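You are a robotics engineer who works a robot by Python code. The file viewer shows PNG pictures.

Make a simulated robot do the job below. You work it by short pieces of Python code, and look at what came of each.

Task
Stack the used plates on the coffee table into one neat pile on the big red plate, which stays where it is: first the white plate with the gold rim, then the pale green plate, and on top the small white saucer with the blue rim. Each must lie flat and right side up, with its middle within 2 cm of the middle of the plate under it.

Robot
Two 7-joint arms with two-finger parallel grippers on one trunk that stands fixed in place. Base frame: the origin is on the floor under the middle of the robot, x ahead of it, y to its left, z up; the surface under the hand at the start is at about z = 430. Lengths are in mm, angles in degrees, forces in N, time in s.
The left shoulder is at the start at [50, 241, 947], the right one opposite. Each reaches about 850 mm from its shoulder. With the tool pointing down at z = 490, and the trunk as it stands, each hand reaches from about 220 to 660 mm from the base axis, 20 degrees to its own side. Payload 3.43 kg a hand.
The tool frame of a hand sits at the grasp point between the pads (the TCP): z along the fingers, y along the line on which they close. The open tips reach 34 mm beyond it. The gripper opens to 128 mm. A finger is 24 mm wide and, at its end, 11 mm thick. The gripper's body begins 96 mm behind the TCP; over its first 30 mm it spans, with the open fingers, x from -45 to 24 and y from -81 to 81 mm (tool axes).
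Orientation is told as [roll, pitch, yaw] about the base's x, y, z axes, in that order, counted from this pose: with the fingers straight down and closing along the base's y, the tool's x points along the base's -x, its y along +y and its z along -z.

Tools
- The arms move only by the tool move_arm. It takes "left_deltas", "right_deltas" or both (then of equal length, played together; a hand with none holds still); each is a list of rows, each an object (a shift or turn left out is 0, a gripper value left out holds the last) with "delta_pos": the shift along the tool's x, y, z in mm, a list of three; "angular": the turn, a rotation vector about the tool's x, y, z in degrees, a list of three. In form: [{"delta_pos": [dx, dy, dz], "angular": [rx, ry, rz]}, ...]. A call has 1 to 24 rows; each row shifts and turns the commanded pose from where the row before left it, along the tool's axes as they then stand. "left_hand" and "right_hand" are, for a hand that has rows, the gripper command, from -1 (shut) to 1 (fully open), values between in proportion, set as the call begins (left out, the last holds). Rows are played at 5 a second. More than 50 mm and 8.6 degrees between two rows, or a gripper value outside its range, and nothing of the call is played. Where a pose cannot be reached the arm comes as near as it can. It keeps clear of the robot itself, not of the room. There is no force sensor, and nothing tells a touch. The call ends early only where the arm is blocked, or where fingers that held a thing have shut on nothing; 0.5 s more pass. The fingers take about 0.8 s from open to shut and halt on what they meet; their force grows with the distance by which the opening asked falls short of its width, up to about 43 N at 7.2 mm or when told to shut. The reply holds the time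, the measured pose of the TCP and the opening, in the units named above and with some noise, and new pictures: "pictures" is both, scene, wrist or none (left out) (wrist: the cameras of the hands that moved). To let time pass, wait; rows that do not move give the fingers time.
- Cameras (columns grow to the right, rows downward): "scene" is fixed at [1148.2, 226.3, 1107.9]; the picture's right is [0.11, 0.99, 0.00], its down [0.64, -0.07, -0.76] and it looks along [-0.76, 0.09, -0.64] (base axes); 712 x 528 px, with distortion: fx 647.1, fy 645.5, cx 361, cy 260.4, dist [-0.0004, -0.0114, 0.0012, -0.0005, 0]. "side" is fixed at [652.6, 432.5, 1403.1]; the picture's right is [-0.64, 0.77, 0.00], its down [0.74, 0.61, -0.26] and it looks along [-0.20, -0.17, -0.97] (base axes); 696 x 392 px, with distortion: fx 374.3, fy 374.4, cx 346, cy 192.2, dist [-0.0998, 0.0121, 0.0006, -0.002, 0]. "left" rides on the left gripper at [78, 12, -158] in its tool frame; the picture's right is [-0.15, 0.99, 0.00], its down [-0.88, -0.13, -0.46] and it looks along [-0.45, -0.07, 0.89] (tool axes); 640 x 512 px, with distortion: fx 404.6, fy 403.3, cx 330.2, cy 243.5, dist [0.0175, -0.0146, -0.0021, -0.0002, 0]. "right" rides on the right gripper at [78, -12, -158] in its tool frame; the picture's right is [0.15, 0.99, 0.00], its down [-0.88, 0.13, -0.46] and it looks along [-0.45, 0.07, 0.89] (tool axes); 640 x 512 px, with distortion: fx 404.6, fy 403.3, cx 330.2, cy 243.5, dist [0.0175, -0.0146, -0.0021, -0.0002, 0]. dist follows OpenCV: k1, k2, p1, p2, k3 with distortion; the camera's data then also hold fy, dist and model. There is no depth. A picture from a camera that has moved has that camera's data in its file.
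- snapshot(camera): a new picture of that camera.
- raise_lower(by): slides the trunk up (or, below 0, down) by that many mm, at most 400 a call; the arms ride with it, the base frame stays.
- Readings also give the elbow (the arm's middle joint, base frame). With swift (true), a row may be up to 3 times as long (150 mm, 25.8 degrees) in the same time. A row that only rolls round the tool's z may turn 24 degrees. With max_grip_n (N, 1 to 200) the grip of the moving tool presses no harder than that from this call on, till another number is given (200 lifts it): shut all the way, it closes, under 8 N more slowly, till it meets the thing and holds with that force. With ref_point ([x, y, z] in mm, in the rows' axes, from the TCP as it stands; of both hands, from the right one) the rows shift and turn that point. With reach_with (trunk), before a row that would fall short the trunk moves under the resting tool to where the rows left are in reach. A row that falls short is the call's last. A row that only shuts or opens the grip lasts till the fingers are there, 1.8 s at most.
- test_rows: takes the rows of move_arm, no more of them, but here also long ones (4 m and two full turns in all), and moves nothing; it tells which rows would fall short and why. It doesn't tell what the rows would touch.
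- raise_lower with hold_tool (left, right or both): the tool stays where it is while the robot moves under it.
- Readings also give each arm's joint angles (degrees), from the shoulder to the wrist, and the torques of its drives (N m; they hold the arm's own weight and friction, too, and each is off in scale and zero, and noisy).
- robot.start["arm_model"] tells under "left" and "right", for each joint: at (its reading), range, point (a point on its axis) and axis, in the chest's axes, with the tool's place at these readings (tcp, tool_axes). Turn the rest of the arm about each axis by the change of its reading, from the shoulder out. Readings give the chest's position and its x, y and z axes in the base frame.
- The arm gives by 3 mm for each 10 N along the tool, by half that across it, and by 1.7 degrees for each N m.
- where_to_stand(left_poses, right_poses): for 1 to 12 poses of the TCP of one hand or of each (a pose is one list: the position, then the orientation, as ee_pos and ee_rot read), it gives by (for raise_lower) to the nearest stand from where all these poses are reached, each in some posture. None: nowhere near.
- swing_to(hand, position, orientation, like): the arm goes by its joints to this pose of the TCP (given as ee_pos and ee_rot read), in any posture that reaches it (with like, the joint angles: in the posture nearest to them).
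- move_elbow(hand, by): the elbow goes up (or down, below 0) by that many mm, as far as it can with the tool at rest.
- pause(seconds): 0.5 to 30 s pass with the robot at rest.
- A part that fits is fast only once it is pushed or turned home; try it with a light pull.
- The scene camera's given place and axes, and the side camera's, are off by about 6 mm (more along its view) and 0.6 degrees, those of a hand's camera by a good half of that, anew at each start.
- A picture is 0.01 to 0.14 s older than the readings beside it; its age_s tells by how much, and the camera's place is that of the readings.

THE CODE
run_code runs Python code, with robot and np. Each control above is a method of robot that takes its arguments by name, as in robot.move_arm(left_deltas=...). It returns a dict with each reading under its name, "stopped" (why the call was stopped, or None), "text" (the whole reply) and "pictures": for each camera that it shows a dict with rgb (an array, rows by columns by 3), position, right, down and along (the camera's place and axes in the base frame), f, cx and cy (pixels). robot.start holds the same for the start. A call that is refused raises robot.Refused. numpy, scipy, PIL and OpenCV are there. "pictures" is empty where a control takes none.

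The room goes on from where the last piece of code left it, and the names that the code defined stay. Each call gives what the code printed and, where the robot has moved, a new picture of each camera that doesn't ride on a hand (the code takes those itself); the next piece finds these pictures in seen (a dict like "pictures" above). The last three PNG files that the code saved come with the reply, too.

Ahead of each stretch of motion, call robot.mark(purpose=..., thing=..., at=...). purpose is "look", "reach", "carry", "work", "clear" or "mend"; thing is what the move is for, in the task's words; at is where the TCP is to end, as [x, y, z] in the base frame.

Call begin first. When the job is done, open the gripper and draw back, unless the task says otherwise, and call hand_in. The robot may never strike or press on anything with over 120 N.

Request:
begin()

```text
The code runs in /workdir/runs/start0.
clock: 0.0
left_ee_pos: [360.8, 492.8, 668.5]
left_ee_rot: [0.0, 0.0, 0.0]
left_opening: 128.3
left_joint angles: [-2.6, 75.0, 7.2, 105.2, 76.6, -98.1, 12.9]
left_joint torques: [7.11, 13.9, 5.11, 2.68, -0.05, -0.01, 0.13]
left_elbow: [64.7, 542.4, 869.6]
right_ee_pos: [436.4, 70.4, 700.5]
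right_ee_rot: [0.0, 0.0, 0.0]
right_opening: 128.0
right_joint angles: [91.2, -0.3, -93.4, 79.2, -88.2, 86.9, -100.6]
right_joint torques: [20.98, -0.16, 6.2, 0.43, -0.2, 0.03, -0.1]
right_elbow: [359.4, -221.0, 954.0]
trunk travel left (down, up): [-118.0, 283.0]
chest position: [0.2, -0.3, 946.2]
chest axes: [[1.0, -0.0002, 0.0], [0.0002, 1.0, 0.0], [0.0, 0.0, 1.0]]
at 0 s; pictures: scene, side
```

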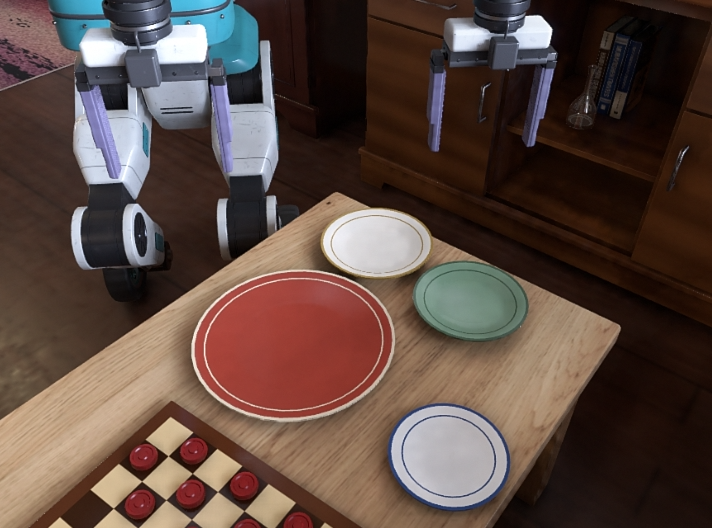

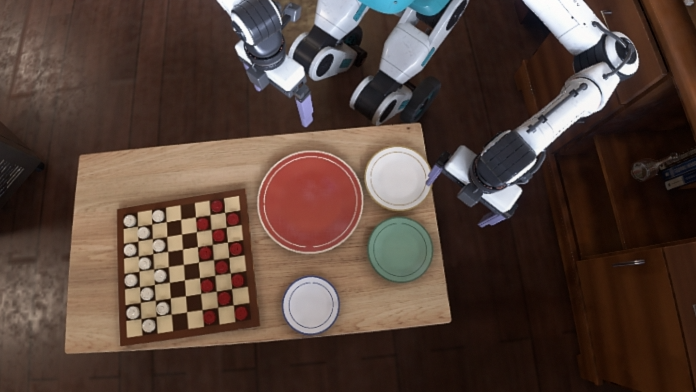

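```python
import cv2, json
from PIL import Image
s=robot.start
print(s.keys())
print(s['text'])
print(json.dumps(s['arm_model'],default=str))
for k,p in s['pictures'].items():
    print(k,{a:b for a,b in p.items() if a!='rgb'})
pics={}
for c in ['scene','side','left','right']:
    r=robot.snapshot(camera=c)
    pics[c]=r['pictures'][c]
    print(c,{a:b for a,b in pics[c].items() if a!='rgb'})
Image.fromarray(pics['left']['rgb']).save('l0.png')
Image.fromarray(pics['right']['rgb']).save('r0.png')
Image.fromarray(pics['scene']['rgb']).resize((1424,1056),Image.BICUBIC).save('sc0.png')
```

```text
dict_keys(['stopped', 'text', 'clock', 'left_ee_pos', 'left_ee_rot', 'left_opening', 'left_joint angles', 'left_joint torques', 'left_elbow', 'right_ee_pos', 'right_ee_rot', 'right_opening', 'right_joint angles', 'right_joint torques', 'right_elbow', 'trunk travel left (down, up)', 'chest position', 'chest axes', 'pictures', 'arm_model'])
clock: 0.0
left_ee_pos: [360.8, 492.8, 668.5]
left_ee_rot: [0.0, 0.0, 0.0]
left_opening: 128.3
left_joint angles: [-2.6, 75.0, 7.2, 105.2, 76.6, -98.1, 12.9]
left_joint torques: [7.11, 13.9, 5.11, 2.68, -0.05, -0.01, 0.13]
left_elbow: [64.7, 542.4, 869.6]
right_ee_pos: [436.4, 70.4, 700.5]
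right_ee_rot: [0.0, 0.0, 0.0]
right_opening: 128.0
right_joint angles: [91.2, -0.3, -93.4, 79.2, -88.2, 86.9, -100.6]
right_joint torques: [20.98, -0.16, 6.2, 0.43, -0.2, 0.03, -0.1]
right_elbow: [359.4, -221.0, 954.0]
trunk travel left (down, up): [-118.0, 283.0]
chest position: [0.2, -0.3, 946.2]
chest axes: [[1.0, -0.0002, 0.0], [0.0002, 1.0, 0.0], [0.0, 0.0, 1.0]]
{"left": {"at": [-2.58, 74.98, 7.19, 105.17, 76.58, -98.11, 12.95], "range": [[-66.0, 170.0], [-23.0, 147.0], [-147.0, 147.0], [2.0, 144.0], [-164.0, 164.0], [-115.0, 115.0], [-172.0, 172.0]], "point": [[50.0, 176.8, 0.0], [50.0, 241.2, 0.0], [48.9, 331.0, -24.1], [66.3, 541.2, -78.7], [163.9, 538.8, -69.8], [360.8, 493.6, -40.9], [360.8, 493.6, -95.9]], "axis": [[0.0, -1.0, 0.0], [0.999, 0.0, -0.045], [0.0117, -0.9658, 0.2589], [0.082, -0.2571, -0.9629], [-0.9649, 0.2215, -0.1413], [-0.2237, -0.9746, 0.0002], [-0.0001, 0.0002, 1.0]], "slides": [false, false, false, false, false, false, false], "tcp": [360.8, 493.5, -276.9], "tool_axes": [[-1.0, -0.0003, -0.0001], [-0.0003, 1.0, -0.0002], [0.0001, -0.0002, -1.0]]}, "right": {"at": [91.19, -0.29, -93.41, 79.21, -88.19, 86.86, -100.56], "range": [[-66.0, 170.0], [-23.0, 147.0], [-147.0, 147.0], [2.0, 144.0], [-164.0, 164.0], [-115.0, 115.0], [-172.0, 172.0]], "point": [[50.0, -176.7, 0.0], [50.0, -241.1, 0.0], [143.0, -240.7, 1.9], [359.9, -219.6, 5.3], [397.1, -129.0, 0.6], [434.5, 71.2, -10.5], [434.5, 71.2, -65.5]], "axis": [[0.0, -1.0, 0.0], [0.0208, 0.0, -0.9998], [0.9998, 0.0051, 0.0208], [-0.021, 0.0595, 0.998], [0.1834, 0.9815, -0.0546], [-0.983, 0.1837, -0.0001], [0.0001, 0.0002, -1.0]], "slides": [false, false, false, false, false, false, false], "tcp": [434.6, 71.2, -246.5], "tool_axes": [[-1.0, 0.0005, -0.0001], [0.0005, 1.0, 0.0002], [0.0001, 0.0002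, -1.0]]}}
scene {'position': array([1148.2,  226.3, 1107.9]), 'right': array([0.1143, 0.9934, 0.    ]), 'down': array([ 0.6405, -0.0737, -0.7644]), 'along': array([-0.7594,  0.0874, -0.6447]), 'f': 647.1, 'cx': 361.0, 'cy': 260.4, 'fy': 645.5, 'dist': array([-0.0004, -0.0114,  0.0012, -0.0005,  0.    ]), 'model': 'radial', 'age_s': 0.048}
right {'position': array([357.2,  59.7, 858.7]), 'right': array([-0.1464,  0.9892, -0.0014]), 'down': array([0.8807, 0.1309, 0.4552]), 'along': array([ 0.4505,  0.0654, -0.8904]), 'f': 404.6, 'cx': 330.2, 'cy': 243.5, 'fy': 403.3, 'dist': array([ 0.0175, -0.0146, -0.0021, -0.0002,  0.    ]), 'model': 'radial', 'age_s': 0.03}
left {'position': array([283.3, 504.9, 828.9]), 'right': array([1.464e-01, 9.892e-01, 5.000e-04]), 'down': array([ 0.8801, -0.1305,  0.4564]), 'along': array([ 0.4516, -0.0664, -0.8898]), 'f': 404.6, 'cx': 330.2, 'cy': 243.5, 'fy': 403.3, 'dist': array([ 0.0175, -0.0146, -0.0021, -0.0002,  0.    ]), 'model': 'radial', 'age_s': 0.035}
side {'position': array([ 652.6,  432.5, 1403.1]), 'right': array([-0.6363,  0.7714,  0.    ]), 'down': array([ 0.7445,  0.6142, -0.2618]), 'along': array([-0.2019, -0.1666, -0.9651]), 'f': 374.3, 'cx': 346.0, 'cy': 192.2, 'fy': 374.4, 'dist': array([-0.0998,  0.0121,  0.0006, -0.002 ,  0.    ]), 'model': 'radial', 'age_s': 0.027}
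scene {'position': array([1148.2,  226.3, 1107.9]), 'right': array([0.1143, 0.9934, 0.    ]), 'down': array([ 0.6405, -0.0737, -0.7644]), 'along': array([-0.7594,  0.0874, -0.6447]), 'f': 647.1, 'cx': 361.0, 'cy': 260.4, 'fy': 645.5, 'dist': array([-0.0004, -0.0114,  0.0012, -0.0005,  0.    ]), 'model': 'radial', 'age_s': 0.048}
side {'position': array([ 652.6,  432.5, 1403.1]), 'right': array([-0.6363,  0.7714,  0.    ]), 'down': array([ 0.7445,  0.6142, -0.2618]), 'along': array([-0.2019, -0.1666, -0.9651]), 'f': 374.3, 'cx': 346.0, 'cy': 192.2, 'fy': 374.4, 'dist': array([-0.0998,  0.0121,  0.0006, -0.002 ,  0.    ]), 'model': 'radial', 'age_s': 0.027}
left {'position': array([283.3, 504.9, 828.9]), 'right': array([1.464e-01, 9.892e-01, 5.000e-04]), 'down': array([ 0.8801, -0.1305,  0.4564]), 'along': array([ 0.4516, -0.0664, -0.8898]), 'f': 404.6, 'cx': 330.2, 'cy': 243.5, 'fy': 403.3, 'dist': array([ 0.0175, -0.0146, -0.0021, -0.0002,  0.    ]), 'model': 'radial', 'age_s': 0.035}
right {'position': array([357.2,  59.7, 858.7]), 'right': array([-0.1464,  0.9892, -0.0014]), 'down': array([0.8807, 0.1309, 0.4552]), 'along': array([ 0.4505,  0.0654, -0.8904]), 'f': 404.6, 'cx': 330.2, 'cy': 243.5, 'fy': 403.3, 'dist': array([ 0.0175, -0.0146, -0.0021, -0.0002,  0.    ]), 'model': 'radial', 'age_s': 0.03}
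at 0 s; pictures: l0.png, r0.png, sc0.png
```

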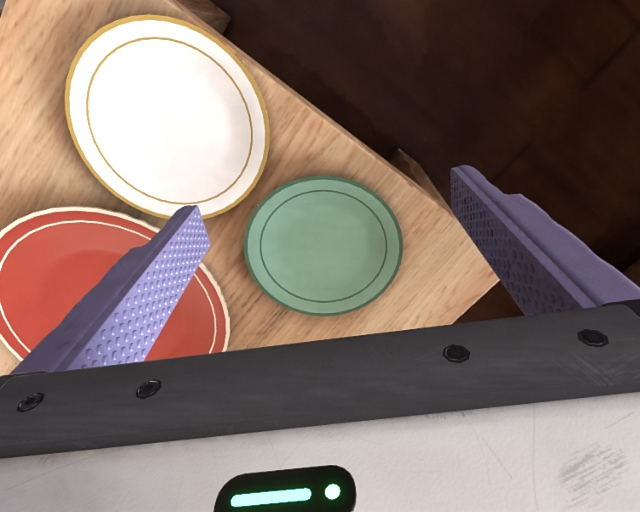

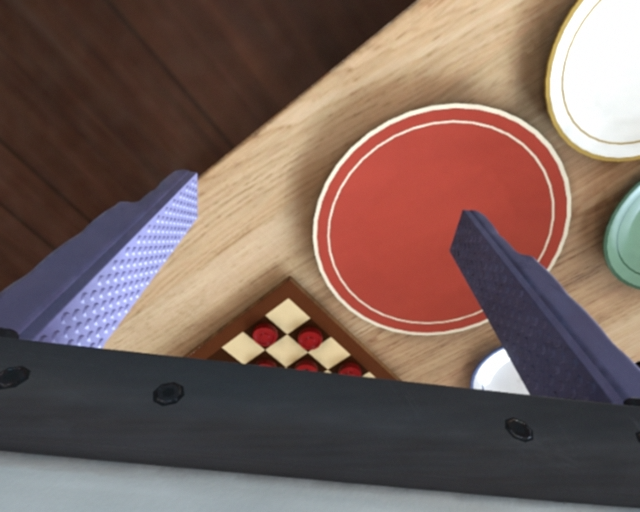

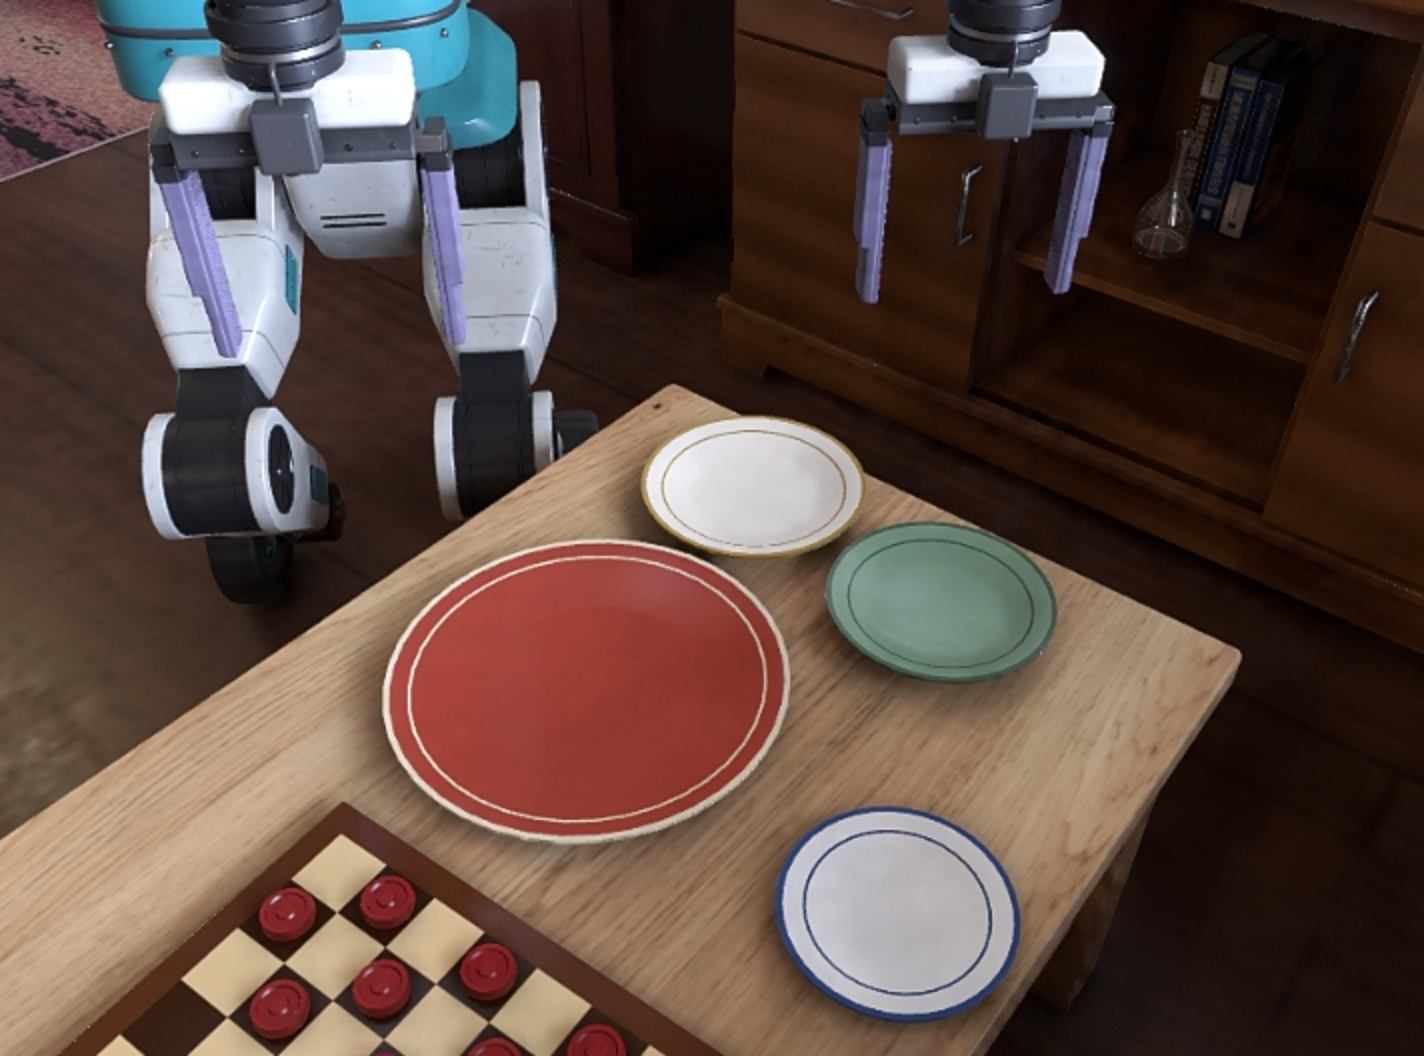

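```python
from scipy.optimize import least_squares
from scipy.spatial.transform import Rotation as Rot
from scipy.ndimage import map_coordinates, gaussian_filter
def Kd(p):
    return np.array([[p['f'],0,p['cx']],[0,p.get('fy',p['f']),p['cy']],[0,0,1.]]),np.array(p.get('dist',np.zeros(5)),float)
def Rc(p): return np.array([p['right'],p['down'],p['along']],float)
def proj(p,P):
    P=np.atleast_2d(np.array(P,float)); X=(P-p['position'])@Rc(p).T
    K,d=Kd(p)
    uv,_=cv2.projectPoints(X,np.zeros(3),np.zeros(3),K,d)
    return uv.reshape(-1,2)
def rays(p,uv):
    K,d=Kd(p); uv=np.atleast_2d(np.array(uv,float))
    n=cv2.undistortPoints(uv.reshape(-1,1,2),K,d).reshape(-1,2)
    v=np.c_[n,np.ones(len(n))]@Rc(p)
    return v/np.linalg.norm(v,axis=1,keepdims=True)
def onz(p,uv,z):
    v=rays(p,uv); t=(z-p['position'][2])/v[:,2]
    return p['position']+v*t[:,None]
def tri(obs):
    A=np.zeros((3,3));b=np.zeros(3)
    for p,uv in obs:
        v=rays(p,uv)[0];M=np.eye(3)-np.outer(v,v);A+=M;b+=M@p['position']
    X=np.linalg.solve(A,b)
    return X,[np.round(proj(p,X)[0]-uv,1) for p,uv in obs]
def avg(c,n=8):
    ps=[robot.snapshot(camera=c)['pictures'][c] for i in range(n)]
    p=dict(ps[0]); p['rgb']=np.mean([q['rgb'].astype(float) for q in ps],0).round().astype(np.uint8)
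    for k in ['position','right','down','along']: p[k]=np.mean([q[k] for q in ps],0)
    return p
P0={c:avg(c) for c in ['scene','side','left','right']}
def crop(p,box,sc,name):
    im=Image.fromarray(p['rgb'] if isinstance(p,dict) else p).crop(box); im=im.resize((im.width*sc,im.height*sc),Image.BICUBIC); im.save(name)
crop(P0['side'],(230,100,480,350),5,'a.png')
crop(P0['scene'],(300,180,640,370),4,'b.png')
crop(P0['left'],(0,0,520,380),3,'c.png')
print(tri([(P0['scene'],(620,327)),(P0['side'],(451.5,322)),]))
print(tri([(P0['scene'],(336,191)),(P0['side'],(421,123)),]))
for n,a in dict(white=[('scene',(376,243)),('side',(398,178)),('left',(167,117))],green=[('scene',(470,300)),('side',(400,249)),('left',(323,245))],red=[('scene',(293,344)),('side',(310,201)),('right',(442,218))],sau=[('scene',(449,456)),('side',(311,305))]).items():
    print(n,tri([(P0[c],uv) for c,uv in a]))
print(robot.snapshot(camera='left')['text'])
```

```text
(array([538.17550587, 681.3117181 , 425.07776113]), [array([3.1, 0.4]), array([-0.8, -1.5])])
(array([156.23035811, 297.29820581, 436.49978508]), [array([1.7, 0.5]), array([-0.7, -0.9])])
white (array([329.14744228, 347.5621596 , 444.90310132]), [array([1.4, 1.1]), array([ 0.1, -1.5]), array([0.6, 2. ])])
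green (array([478.85221487, 467.90551152, 445.79773815]), [array([1.6, 0.6]), array([-0.1, -0.9]), array([-0.4,  0.4])])
red (array([525.14770016, 206.97674969, 434.38220286]), [array([ 3.4, -0. ]), array([ 1.2, -1.2]), array([-5.3,  2.8])])
sau (array([729.47549607, 381.56113832, 439.200865  ]), [array([2.3, 0.5]), array([-0.5, -0.9])])
taken
at 0 s; pictures: a.png, b.png, c.png
```

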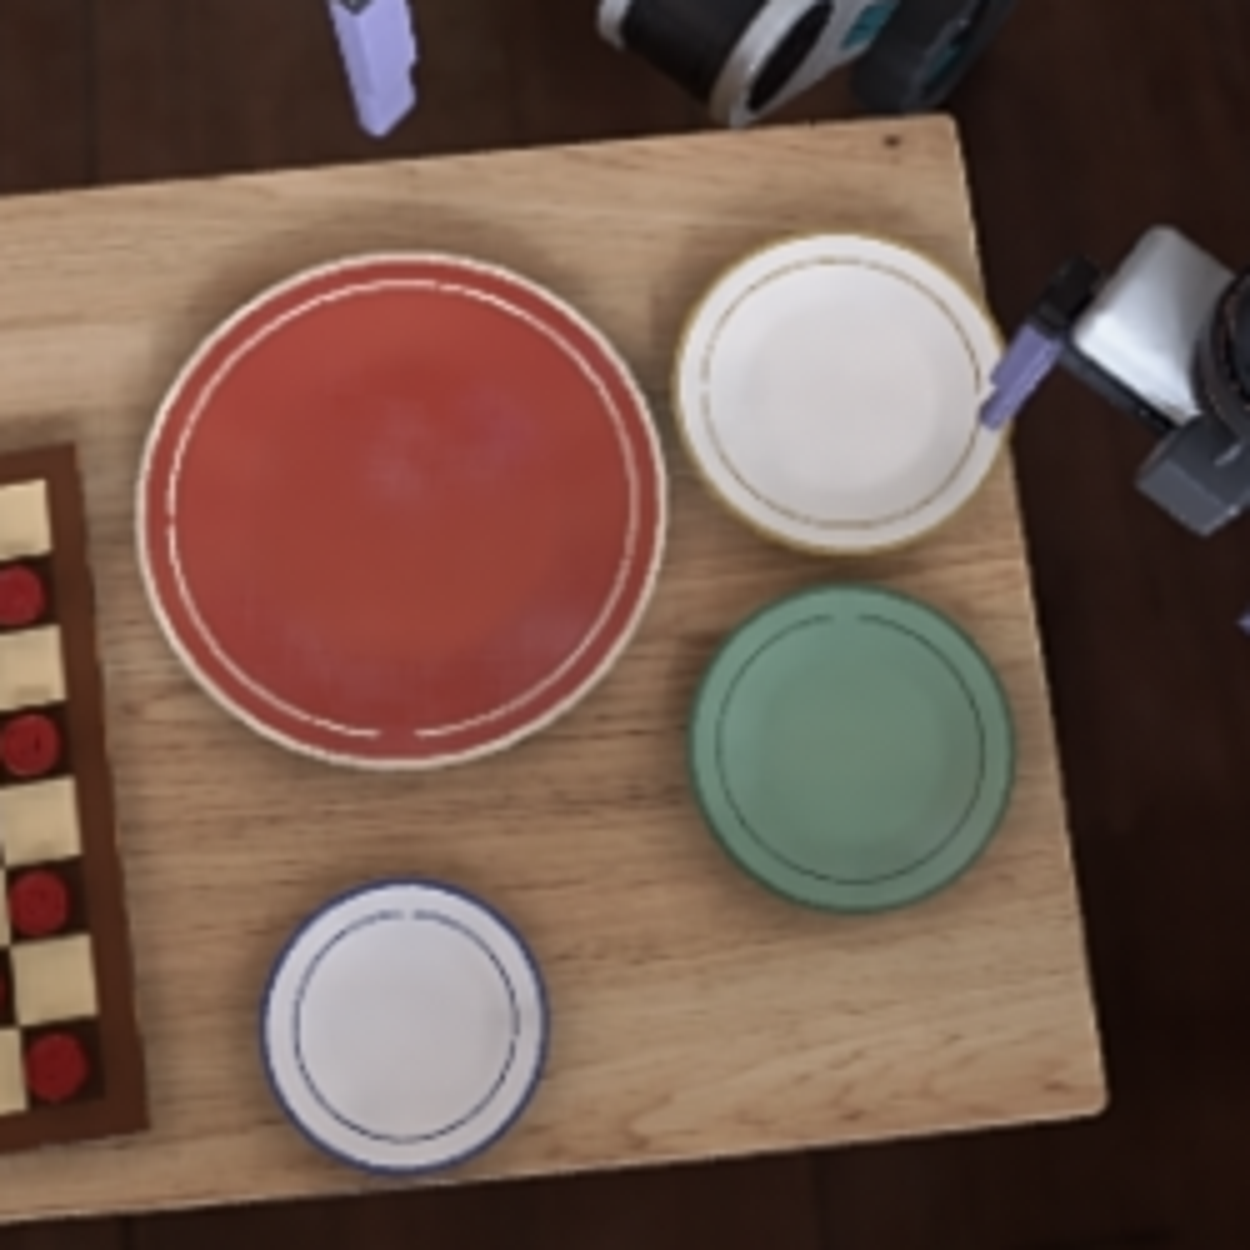

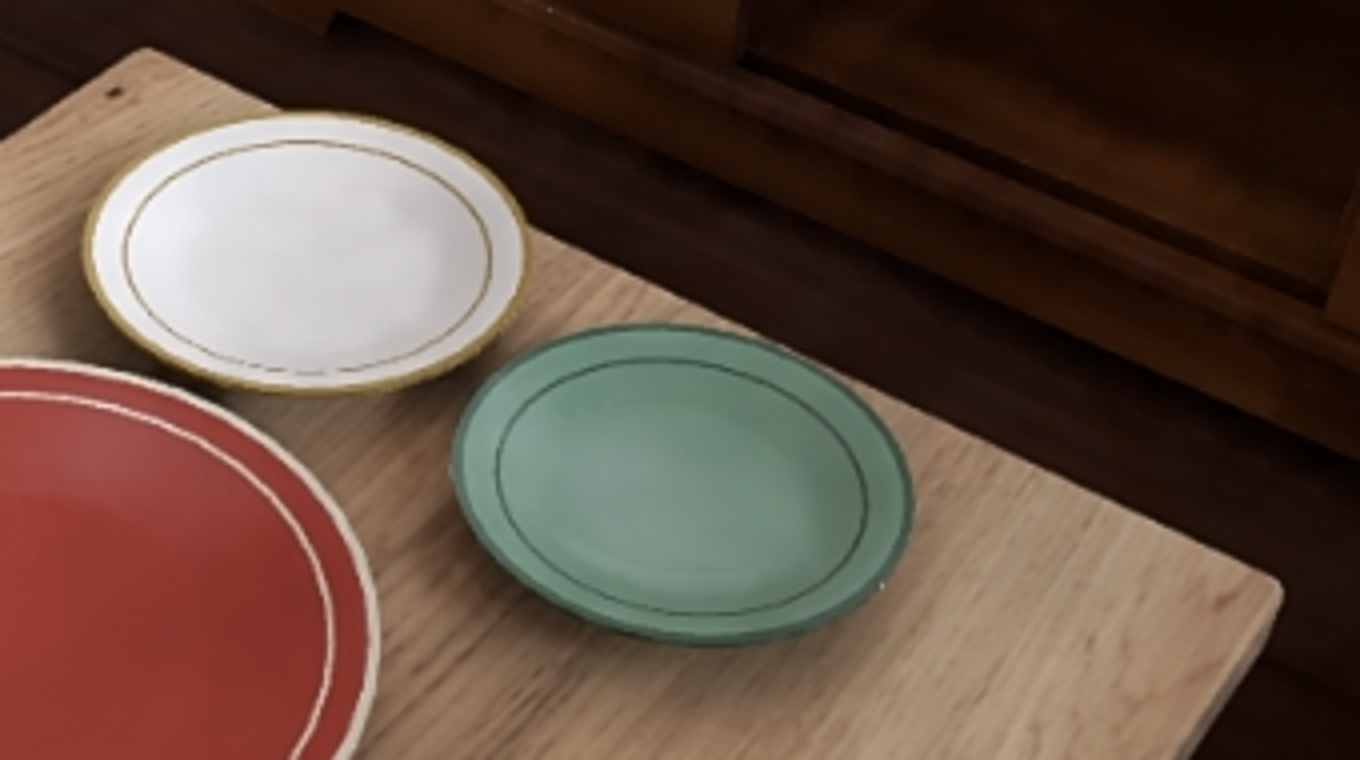

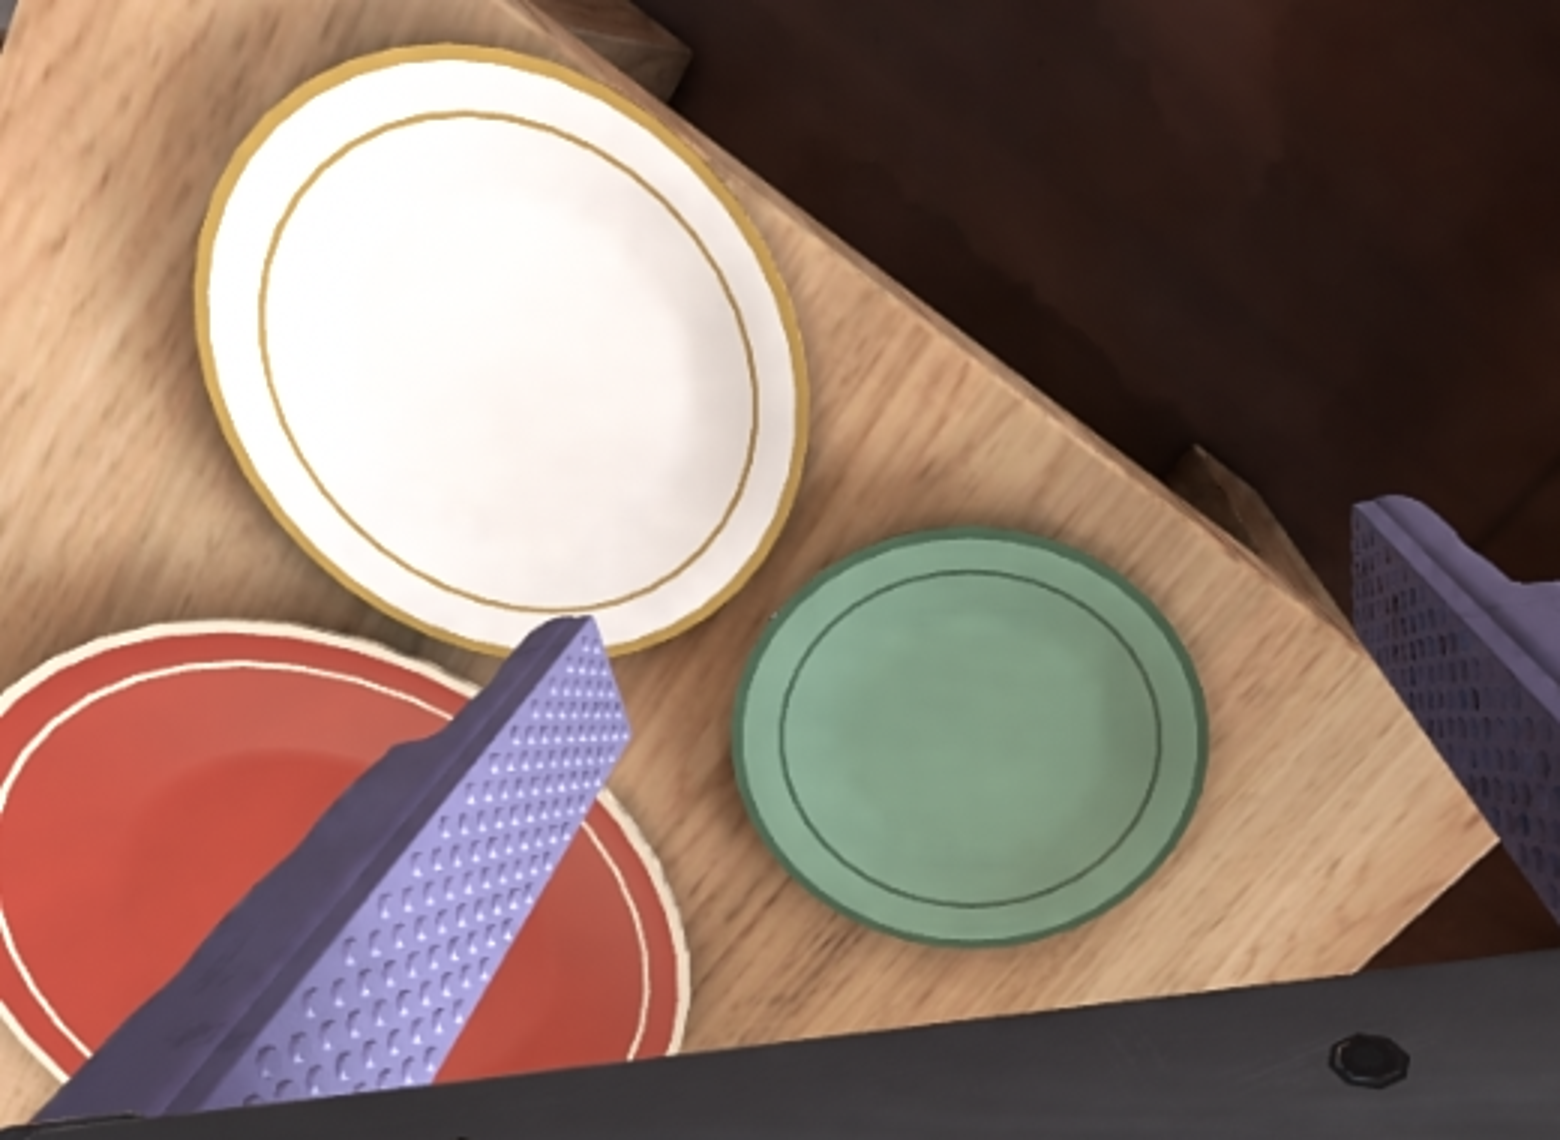

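```python
def circ(c,r,n=180):
    t=np.linspace(0,2*np.pi,n,endpoint=False)
    return np.c_[c[0]+r*np.cos(t),c[1]+r*np.sin(t),np.full(n,c[2])]
def fitc(xy):
    A=np.c_[2*xy,np.ones(len(xy))];s=np.linalg.lstsq(A,(xy**2).sum(1),rcond=None)[0]
    return s[0],s[1],np.sqrt(s[2]+s[0]**2+s[1]**2)
def cv(pts,box,sc): return (np.array(pts,float)+.5)/sc-.5+np.array(box)
init={
('white','left'):cv([(450,43),(196,290),(806,410),(300,565),(740,570),(720,165)],(0,0),3),
('green','left'):cv([(970,526),(733,735),(1209,740),(970,947)],(0,0),3),
('red','left'):cv([(220,619),(0,693),(470,680),(690,980),(620,800)],(0,0),3),
('white','scene'):cv([(310,110),(82,245),(532,255),(310,393)],(300,180),4),
('green','scene'):cv([(665,323),(452,470),(915,510),(700,645)],(300,180),4),
('red','scene'):cv([(590,539),(382,705),(790,685),(580,843)],(0,0),2),
('sau','scene'):cv([(885,806),(776,905),(1021,925),(910,1021)],(0,0),2),
('white','side'):cv([(840,232),(673,395),(850,556),(960,280)],(230,100),5),
('green','side'):cv([(850,582),(688,745),(1016,750),(850,914)],(230,100),5),
('red','side'):cv([(410,252),(137,515),(667,500),(395,771)],(230,100),5),
('sau','side'):cv([(408,877),(260,1028),(551,1025),(405,1177)],(230,100),5),
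('red','right'):np.array([(455,103),(313,228),(571,205),(425,335.)]),
('white','right'):np.array([(577,0),(545,85),(570,146),(620,162.)]),
}
Z0=dict(white=452,green=450,red=450,sau=447)
def polar(p,c,r0,r1,n=360,step=.25):
    rs=np.arange(r0,r1,step);t=np.linspace(0,2*np.pi,n,endpoint=False)
    P=np.stack([c[0]+rs[:,None]*np.cos(t),c[1]+rs[:,None]*np.sin(t),np.full((len(rs),n),c[2])],-1)
    uv=proj(p,P.reshape(-1,3)).reshape(len(rs),n,2)
    im=np.stack([map_coordinates(p['rgb'][...,k].astype(float),[uv[...,1],uv[...,0]],order=3,cval=0) for k in range(3)],-1)
    return rs,uv,im
C0={}
tiles=[]
for (n,c),uv in init.items():
    x,y,r=fitc(onz(P0[c],uv,Z0[n])[:,:2]);C0[n,c]=(x,y,Z0[n],r);print(n,c,np.round([x,y,r],1))
    rs,uv_,im=polar(P0[c],(x,y,Z0[n]),r-50,r+10)
    im=np.ascontiguousarray(im.clip(0,255).astype(np.uint8)[:240]); cv2.putText(im,n+' '+c,(5,20),0,.6,(0,0,255),2);tiles.append(im)
tiles+= [tiles[0]*0]*2
Image.fromarray(np.vstack([np.hstack(tiles[i:i+4]) for i in range(0,16,4)])).save('a.png')
```

```text
white left [336.5 347.3  91.5]
green left [484.1 468.1  84.1]
red left [532.8 209.8 138.5]
white scene [327.2 346.   92.3]
green scene [476.9 465.5  85.4]
red scene [524.1 204.5 140.8]
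sau scene [728.8 377.8  71.5]
white side [333.6 350.2  90.9]
green side [480.1 469.   84.3]
red side [529.9 208.3 139.9]
sau side [729.6 383.2  72.1]
red right [536.4 209.3 141.9]
white right [335.  351.7  94. ]
Traceback (most recent call last):
  File "code3", line 38, in <module>
    Image.fromarray(np.vstack([np.hstack(tiles[i:i+4]) for i in range(0,16,4)])).save('a.png')
                    ~~~~~~~~~^^^^^^^^^^^^^^^^^^^^^^^^^^^^^^^^^^^^^^^^^^^^^^^^^^
ValueError: all the input array dimensions except for the concatenation axis must match exactly, but along dimension 1, the array at index 0 has size 1440 and the array at index 3 has size 1080
at 0 s; pictures: none, as the robot has not moved
```

```python
tiles+=[tiles[0]*0]
Image.fromarray(np.vstack([np.hstack(tiles[i:i+4]) for i in range(0,16,4)])).save('a.png')
# top-down table views
def ortho(p,z,x0=120,x1=920,y0=-100,y1=720,st=1.):
    X,Y=np.meshgrid(np.arange(x0,x1,st),np.arange(y0,y1,st),indexing='ij')
    P=np.stack([X,Y,np.full_like(X,z)],-1).reshape(-1,3)
    uv=proj(p,P); Xc=(P-p['position'])@Rc(p).T
    uv[(np.hypot(Xc[:,0],Xc[:,1])>1.25*Xc[:,2])]=-10
    uv=uv.reshape(*X.shape,2).astype(np.float32)
    return cv2.remap(p['rgb'],uv[...,0],uv[...,1],cv2.INTER_CUBIC)
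O={c:ortho(P0[c],430) for c in P0}
Image.fromarray(np.vstack([np.hstack([O['scene'],O['side']]),np.hstack([O['left'],O['right']])])).save('b.png')
```

```text
at 0 s; pictures: a.png, b.png
```

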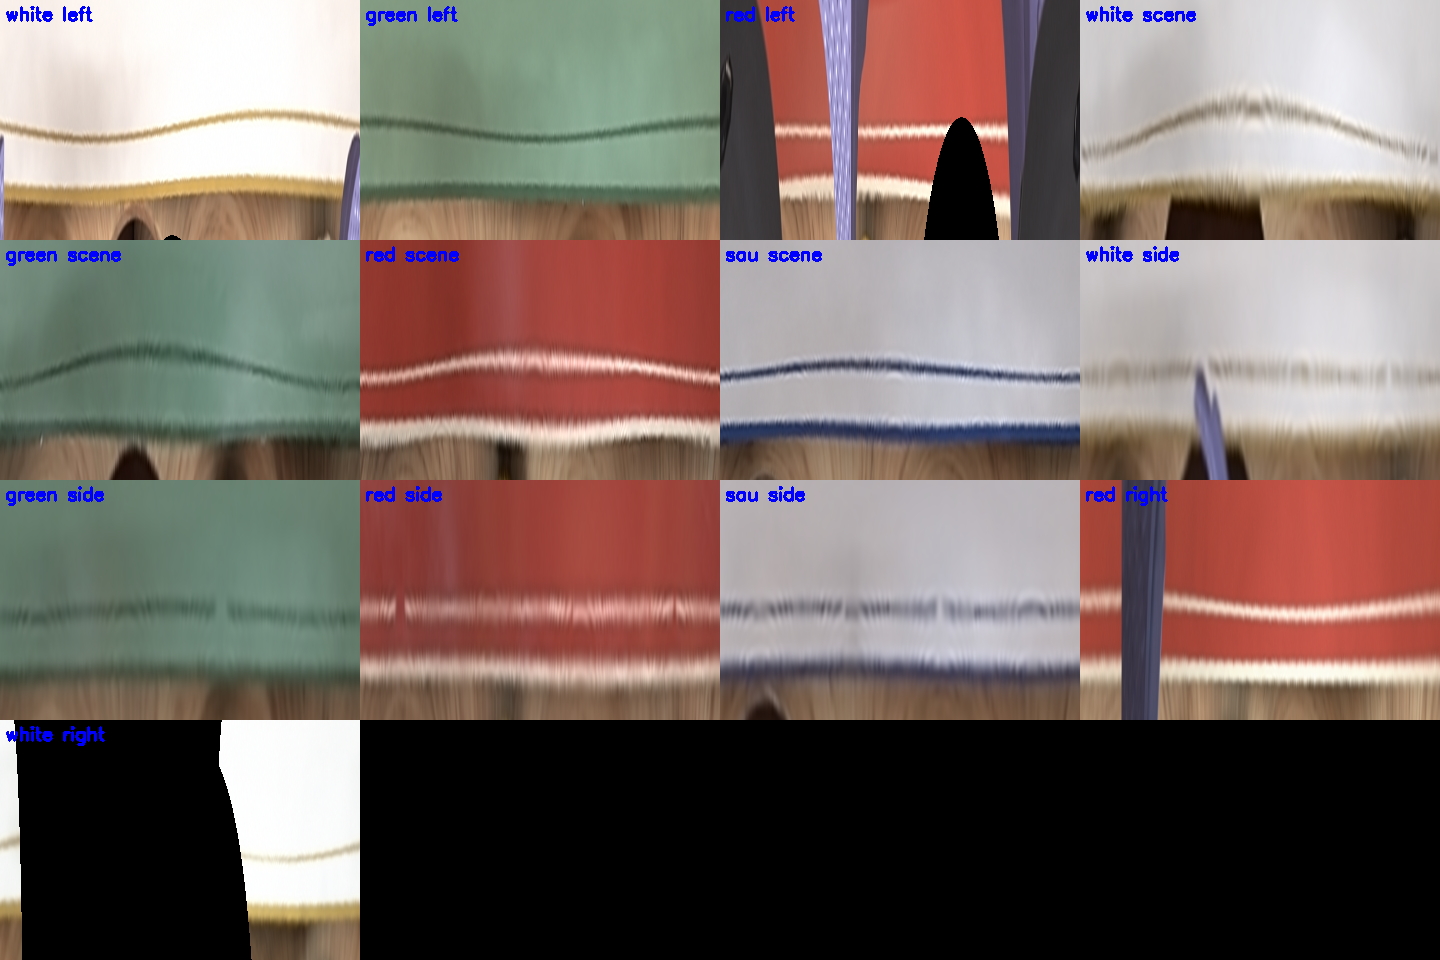

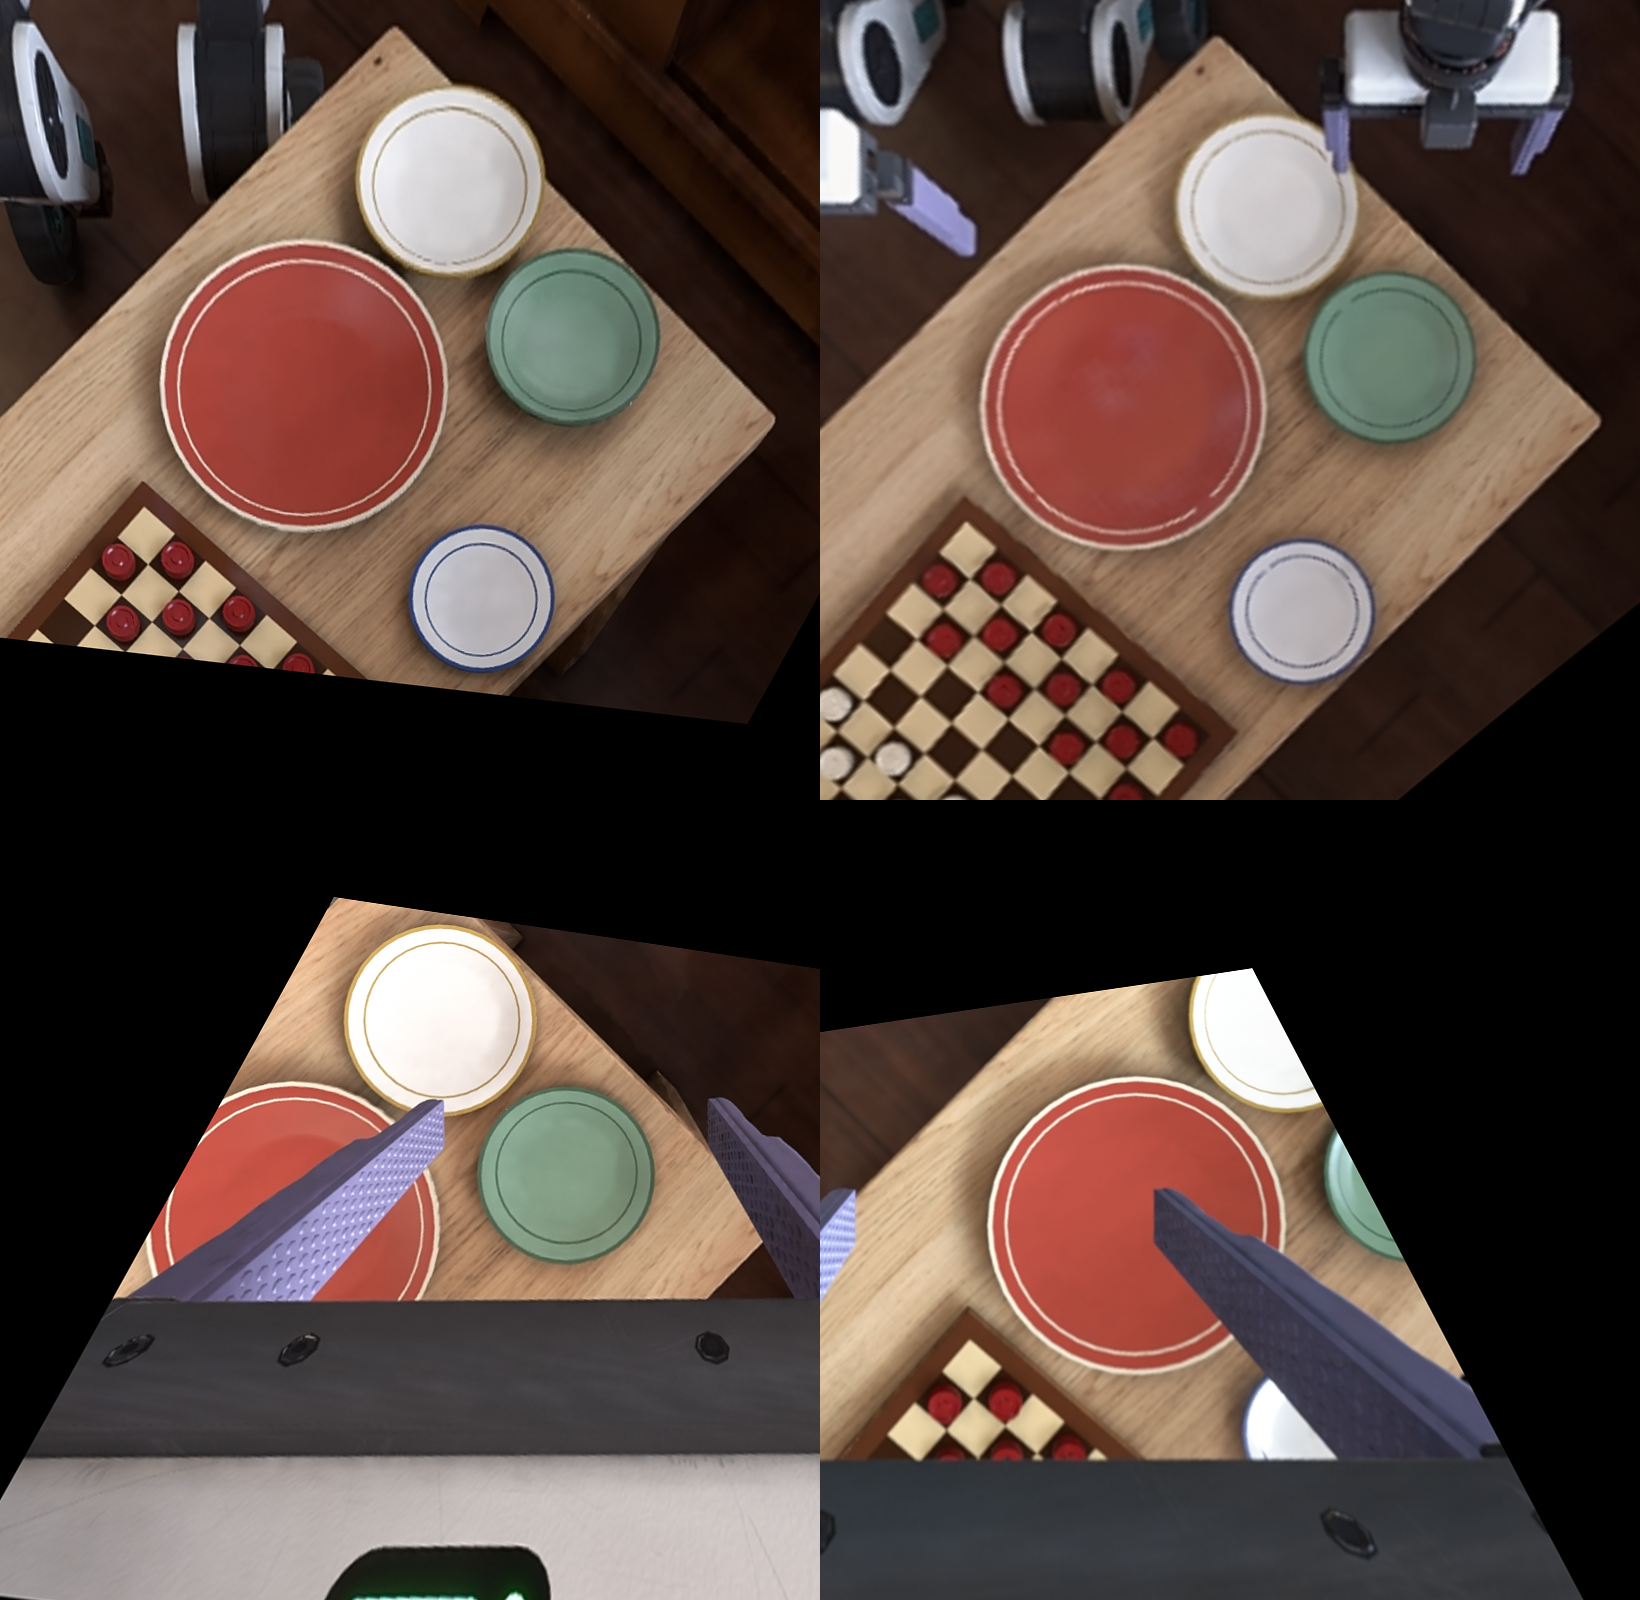

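```python
def extract(p,n,c,r,valid=None):
    # returns uv of ring ridge, inner band edge, outer edge
    rs,uv,im=polar(p,c,r-30,r+8,n=120)
    if n=='white': g=im[...,2]
    elif n=='red': g=-im[...,1]
    elif n=='green': g=im[...,1]
    else: g=im[...,0]
    g=gaussian_filter(g,(2,0))
    d=np.gradient(g,axis=0)
    rid=gaussian_filter(g,(12,0))-g
    out={'ring':[],'band':[]}
    for j in range(120):
        m=(rs>r-27)&(rs<r-9); i=np.where(m)[0][np.argmax(rid[m,j])]
        m2=(rs>r-7)&(rs<r-.5); i2=np.where(m2)[0][np.argmin(d[m2,j])]
        for key,ii,ok in (('ring',i,rid[i,j]>4),('band',i2,d[i2,j]<-1.0)):
            u=uv[ii,j]
            H,W=p['rgb'].shape[:2]
            if ok and 4<u[0]<W-5 and 4<u[1]<H-5 and (valid is None or valid[int(u[1]),int(u[0])]): out[key].append(u)
    return {k:np.array(v) for k,v in out.items()}
def mkmask(p,polys,d=11):
    m=np.zeros(p['rgb'].shape[:2],np.uint8)
    for q in polys: cv2.fillPoly(m,[np.array(q,np.int32)],1)
    return cv2.dilate(m,np.ones((d,d),np.uint8))==0
V={'left':mkmask(P0['left'],[[(0,375),(15,365),(130,246),(180,205),(198,204),(211,245),(145,360),(525,315),(450,215),(450,165),(470,165),(530,195),(640,280),(640,512),(0,512)]]),
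'right':mkmask(P0['right'],[[(0,290),(120,200),(175,170),(198,172),(198,218),(105,346),(530,395),(450,250),(462,210),(485,210),(535,256),(640,365),(640,512),(0,512)]]),
'side':mkmask(P0['side'],[[(424,183),(430,188),(450,165),(440,150)]],5),'scene':mkmask(P0['scene'],[])}
OBS=[]
for (n,c),v in C0.items():
    e=extract(P0[c],n,v[:3],v[3],V[c])
    for k in e:
        if len(e[k])>8: OBS.append((c,n,k,e[k]))
    print(n,c,{k:len(e[k]) for k in e})
CEN=dict(white=(333,348,454,92),green=(481,468,452,85),red=(530,208,452,140),sau=(730,381,447,72))
TAB=np.array([(158,298),(538,678),(930,290),(760,210),(600,40),(690,-70),(620,-160)])
def tablemask(p,v,plates=CEN):
    m=np.zeros(p['rgb'].shape[:2],np.uint8)+v.astype(np.uint8)
    for n,c in plates.items():
        for z in (c[2],436):
            P=circ((c[0],c[1],z),c[3]+6-(z==436)*10); Xc=(P-p['position'])@Rc(p).T
            ok=np.hypot(Xc[:,0],Xc[:,1])<1.6*Xc[:,2]
            if ok.sum()>2: cv2.fillPoly(m,[proj(p,P[ok]).round().astype(np.int32)],0)
    q=dict(p);q['rgb']=m*255
    o=ortho(q,430)>250
    t=np.zeros(o.shape,np.uint8);cv2.fillPoly(t,[np.c_[TAB[:,1]+100,TAB[:,0]-120].astype(np.int32)],1)
    return o&(cv2.erode(t,np.ones((13,13),np.uint8))>0)
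def hp(o):
    g=np.log(o.astype(float).mean(-1)+10); return (gaussian_filter(g,1.3)-gaussian_filter(g,5)).astype(np.float32)
def match(pa,pb,ma,mb,h=15,s=13,step=16,thr=.62):
    A=hp(ortho(pa,430));B=hp(ortho(pb,430));res=[]
    for i in range(h+s,A.shape[0]-h-s,step):
        for j in range(h+s,A.shape[1]-h-s,step):
            if not (ma[i-h:i+h+1,j-h:j+h+1].all() and mb[i-h:i+h+1,j-h:j+h+1].all()): continue
            R=cv2.matchTemplate(B[i-h-s:i+h+s+1,j-h-s:j+h+s+1],A[i-h:i+h+1,j-h:j+h+1],cv2.TM_CCOEFF_NORMED)
            a,b=np.unravel_index(R.argmax(),R.shape)
            if R[a,b]<thr or a in(0,2*s) or b in (0,2*s): continue
            g=np.array([R[a+1,b]-R[a-1,b],R[a,b+1]-R[a,b-1]])/2
            hxy=(R[a+1,b+1]+R[a-1,b-1]-R[a+1,b-1]-R[a-1,b+1])/4
            Hh=np.array([[R[a+1,b]+R[a-1,b]-2*R[a,b],hxy],[hxy,R[a,b+1]+R[a,b-1]-2*R[a,b]]])
            dd=-np.linalg.solve(Hh,g)
            if abs(dd).max()>1.5: continue
            Pa=np.array([120+i,-100+j,430.]);Pb=Pa+[a-s+dd[0],b-s+dd[1],0]
            res.append((proj(pa,Pa)[0],proj(pb,Pb)[0],(Pb-Pa)[:2]))
    return res
TM={c:tablemask(P0[c],V[c]) for c in P0}
MAT=[]
import itertools
for a,b in itertools.combinations(P0,2):
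    m=match(P0[a],P0[b],TM[a],TM[b],step=10)
    if m:
        d=np.array([x[2] for x in m]);print(a,b,len(m),np.median(d,0).round(1),d.std(0).round(1))
        MAT.append((a,b,np.array([x[0] for x in m]),np.array([x[1] for x in m])))
```

```text
white left {'ring': 111, 'band': 109}
green left {'ring': 120, 'band': 120}
red left {'ring': 48, 'band': 41}
white scene {'ring': 118, 'band': 120}
green scene {'ring': 120, 'band': 120}
red scene {'ring': 120, 'band': 120}
sau scene {'ring': 120, 'band': 120}
white side {'ring': 109, 'band': 105}
green side {'ring': 116, 'band': 120}
red side {'ring': 118, 'band': 120}
sau side {'ring': 119, 'band': 120}
red right {'ring': 103, 'band': 104}
white right {'ring': 44, 'band': 44}
scene side 349 [4.2 3.9] [2.  1.5]
scene left 40 [6.1 3.2] [0.8 0.4]
scene right 14 [12.   3.9] [1.5 2.2]
side left 52 [ 3.1 -1.1] [1.  1.3]
side right 130 [ 8.  -1.6] [2. 2.]
left right 12 [-2.   1.5] [1.2 1.9]
at 0 s; pictures: none, as the robot has not moved
```

```python
def corr(p,x):
    # x: 3 translation (camera axes, mm), 3 rotation (camera axes, deg)
    q=dict(p);R=Rc(p);q['position']=p['position']+x[:3]@R
    R2=Rot.from_rotvec(np.radians(x[3:6])).as_matrix().T@R
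    q['right'],q['down'],q['along']=R2;return q
CAMS=['scene','side','left','right'];PL=['white','green','red','sau']
VIEWS={c:(c,P0[c]) for c in CAMS}
def unpack(x):
    cc={c:x[6*i:6*i+6] for i,c in enumerate(CAMS)}
    pl={n:x[24+6*i:30+6*i] for i,n in enumerate(PL)} # x,y,zband,rband,zring,rring
    return cc,pl,x[48]
def resid(x,detail=False):
    cc,pl,zt=unpack(x);Q={v:corr(p,cc[c]) for v,(c,p) in VIEWS.items()};r=[]
    for v,n,k,uv in OBS:
        a=pl[n];z,rr=(a[2],a[3]) if k=='band' else (a[4],a[5])
        P=onz(Q[v],uv,z);e=np.hypot(P[:,0]-a[0],P[:,1]-a[1])-rr
        if k=='band' and VIEWS[v][0] in('side','scene'): e=e-0.8*np.median(e)
        if detail: print(v,n,k,len(e),np.median(e).round(2),np.median(abs(e)).round(2))
        r.append(e/.7)
    for a,b,ua,ub in MAT:
        e=(onz(Q[a],ua,zt)-onz(Q[b],ub,zt))[:,:2]@np.array([[1,1],[1,-1.]])/2**.5
        if detail: print(a,b,np.median(e,0).round(2),np.median(abs(e),0).round(2))
        r.append((e/[.7,2.]).ravel())
    r=np.concatenate(r); r=np.sign(r)*np.sqrt(np.log1p(r**2))
    pr=[cc[c]/(np.array([3.5,3.5,6,.4,.4,.4])*(1 if c in('scene','side') else .55)) for c in CAMS]
    return np.concatenate([r]+pr+[[(zt-430)/4]])
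x0=np.r_[np.zeros(24),np.concatenate([[c[0],c[1],c[2],c[3]-3,c[2]-4,c[3]-17] for c in [CEN[n] for n in PL]]),430.]
sol=least_squares(resid,x0,diff_step=None,x_scale=1.0)
def report(sol):
    cov=np.linalg.inv(sol.jac.T@sol.jac);sd=np.sqrt(np.diag(cov))
    cc,pl,zt=unpack(sol.x);sc,sp,sz=unpack(sd)
    for c in cc:print(c,cc[c].round(2),sc[c].round(2))
    for n in pl:print(n,pl[n].round(1),sp[n].round(1),'h',(pl[n][2]-zt).round(1),'slope',np.degrees(np.arctan2(pl[n][2]-pl[n][4],pl[n][3]-pl[n][5])).round(1))
    print('zt',zt,sz)
report(sol);_=resid(sol.x,True)
```

```text
scene [ 2.28 -4.14 -1.28 -0.51  0.02 -0.47] [1.86 1.82 3.25 0.03 0.09 0.08]
side [-1.74 -0.02  3.5  -0.11 -0.07 -0.16] [1.53 1.69 3.02 0.07 0.06 0.11]
left [-0.8   2.13 -1.99  0.18  0.    0.13] [1.47 1.4  1.77 0.06 0.06 0.1 ]
right [ 0.89 -2.19  6.39 -0.01  0.11  0.04] [1.5  1.36 1.77 0.05 0.09 0.11]
white [336.7 347.5 452.5  87.2 448.4  74.1] [1.4 1.3 2.  0.3 2.  0.3] h 19.6 slope 17.4
green [483.7 466.9 452.4  80.2 448.1  67.3] [1.4 1.4 2.  0.3 2.  0.3] h 19.6 slope 18.6
red [533.1 207.7 452.4 134.3 449.8 121.7] [1.4 1.3 2.  0.5 2.  0.5] h 19.5 slope 11.5
sau [731.9 381.8 446.3  67.5 443.9  54.4] [1.8 1.4 2.  0.4 2.  0.2] h 13.5 slope 10.5
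zt 432.8704574796219 2.0311206198439526
left white ring 111 0.02 0.08
left white band 109 -0.03 0.1
left green ring 120 0.01 0.08
left green band 120 0.01 0.09
left red ring 48 -0.07 0.14
left red band 41 0.06 0.09
scene white ring 118 0.01 0.14
scene white band 120 -0.0 0.22
scene green ring 120 -0.05 0.11
scene green band 120 0.0 0.18
scene red ring 120 -0.03 0.14
scene red band 120 0.03 0.15
scene sau ring 120 0.02 0.08
scene sau band 120 -0.01 0.1
side white ring 109 -0.0 0.18
side white band 105 0.01 0.26
side green ring 116 0.02 0.22
side green band 120 -0.0 0.18
side red ring 118 0.01 0.21
side red band 120 -0.02 0.2
side sau ring 119 -0.03 0.15
side sau band 120 0.0 0.22
right red ring 103 0.03 0.12
right red band 104 -0.05 0.13
right white ring 44 -0.06 0.1
right white band 44 0.06 0.11
scene side [-0.01  0.02] [0.1  0.21]
scene left [-0.01  0.15] [0.03 0.19]
scene right [-0.09  0.34] [0.11 0.4 ]
side left [-0.04  0.09] [0.09 0.18]
side right [ 0.03 -0.1 ] [0.15 0.32]
left right [-0.02  0.14] [0.06 0.27]
at 0 s; pictures: none, as the robot has not moved
```

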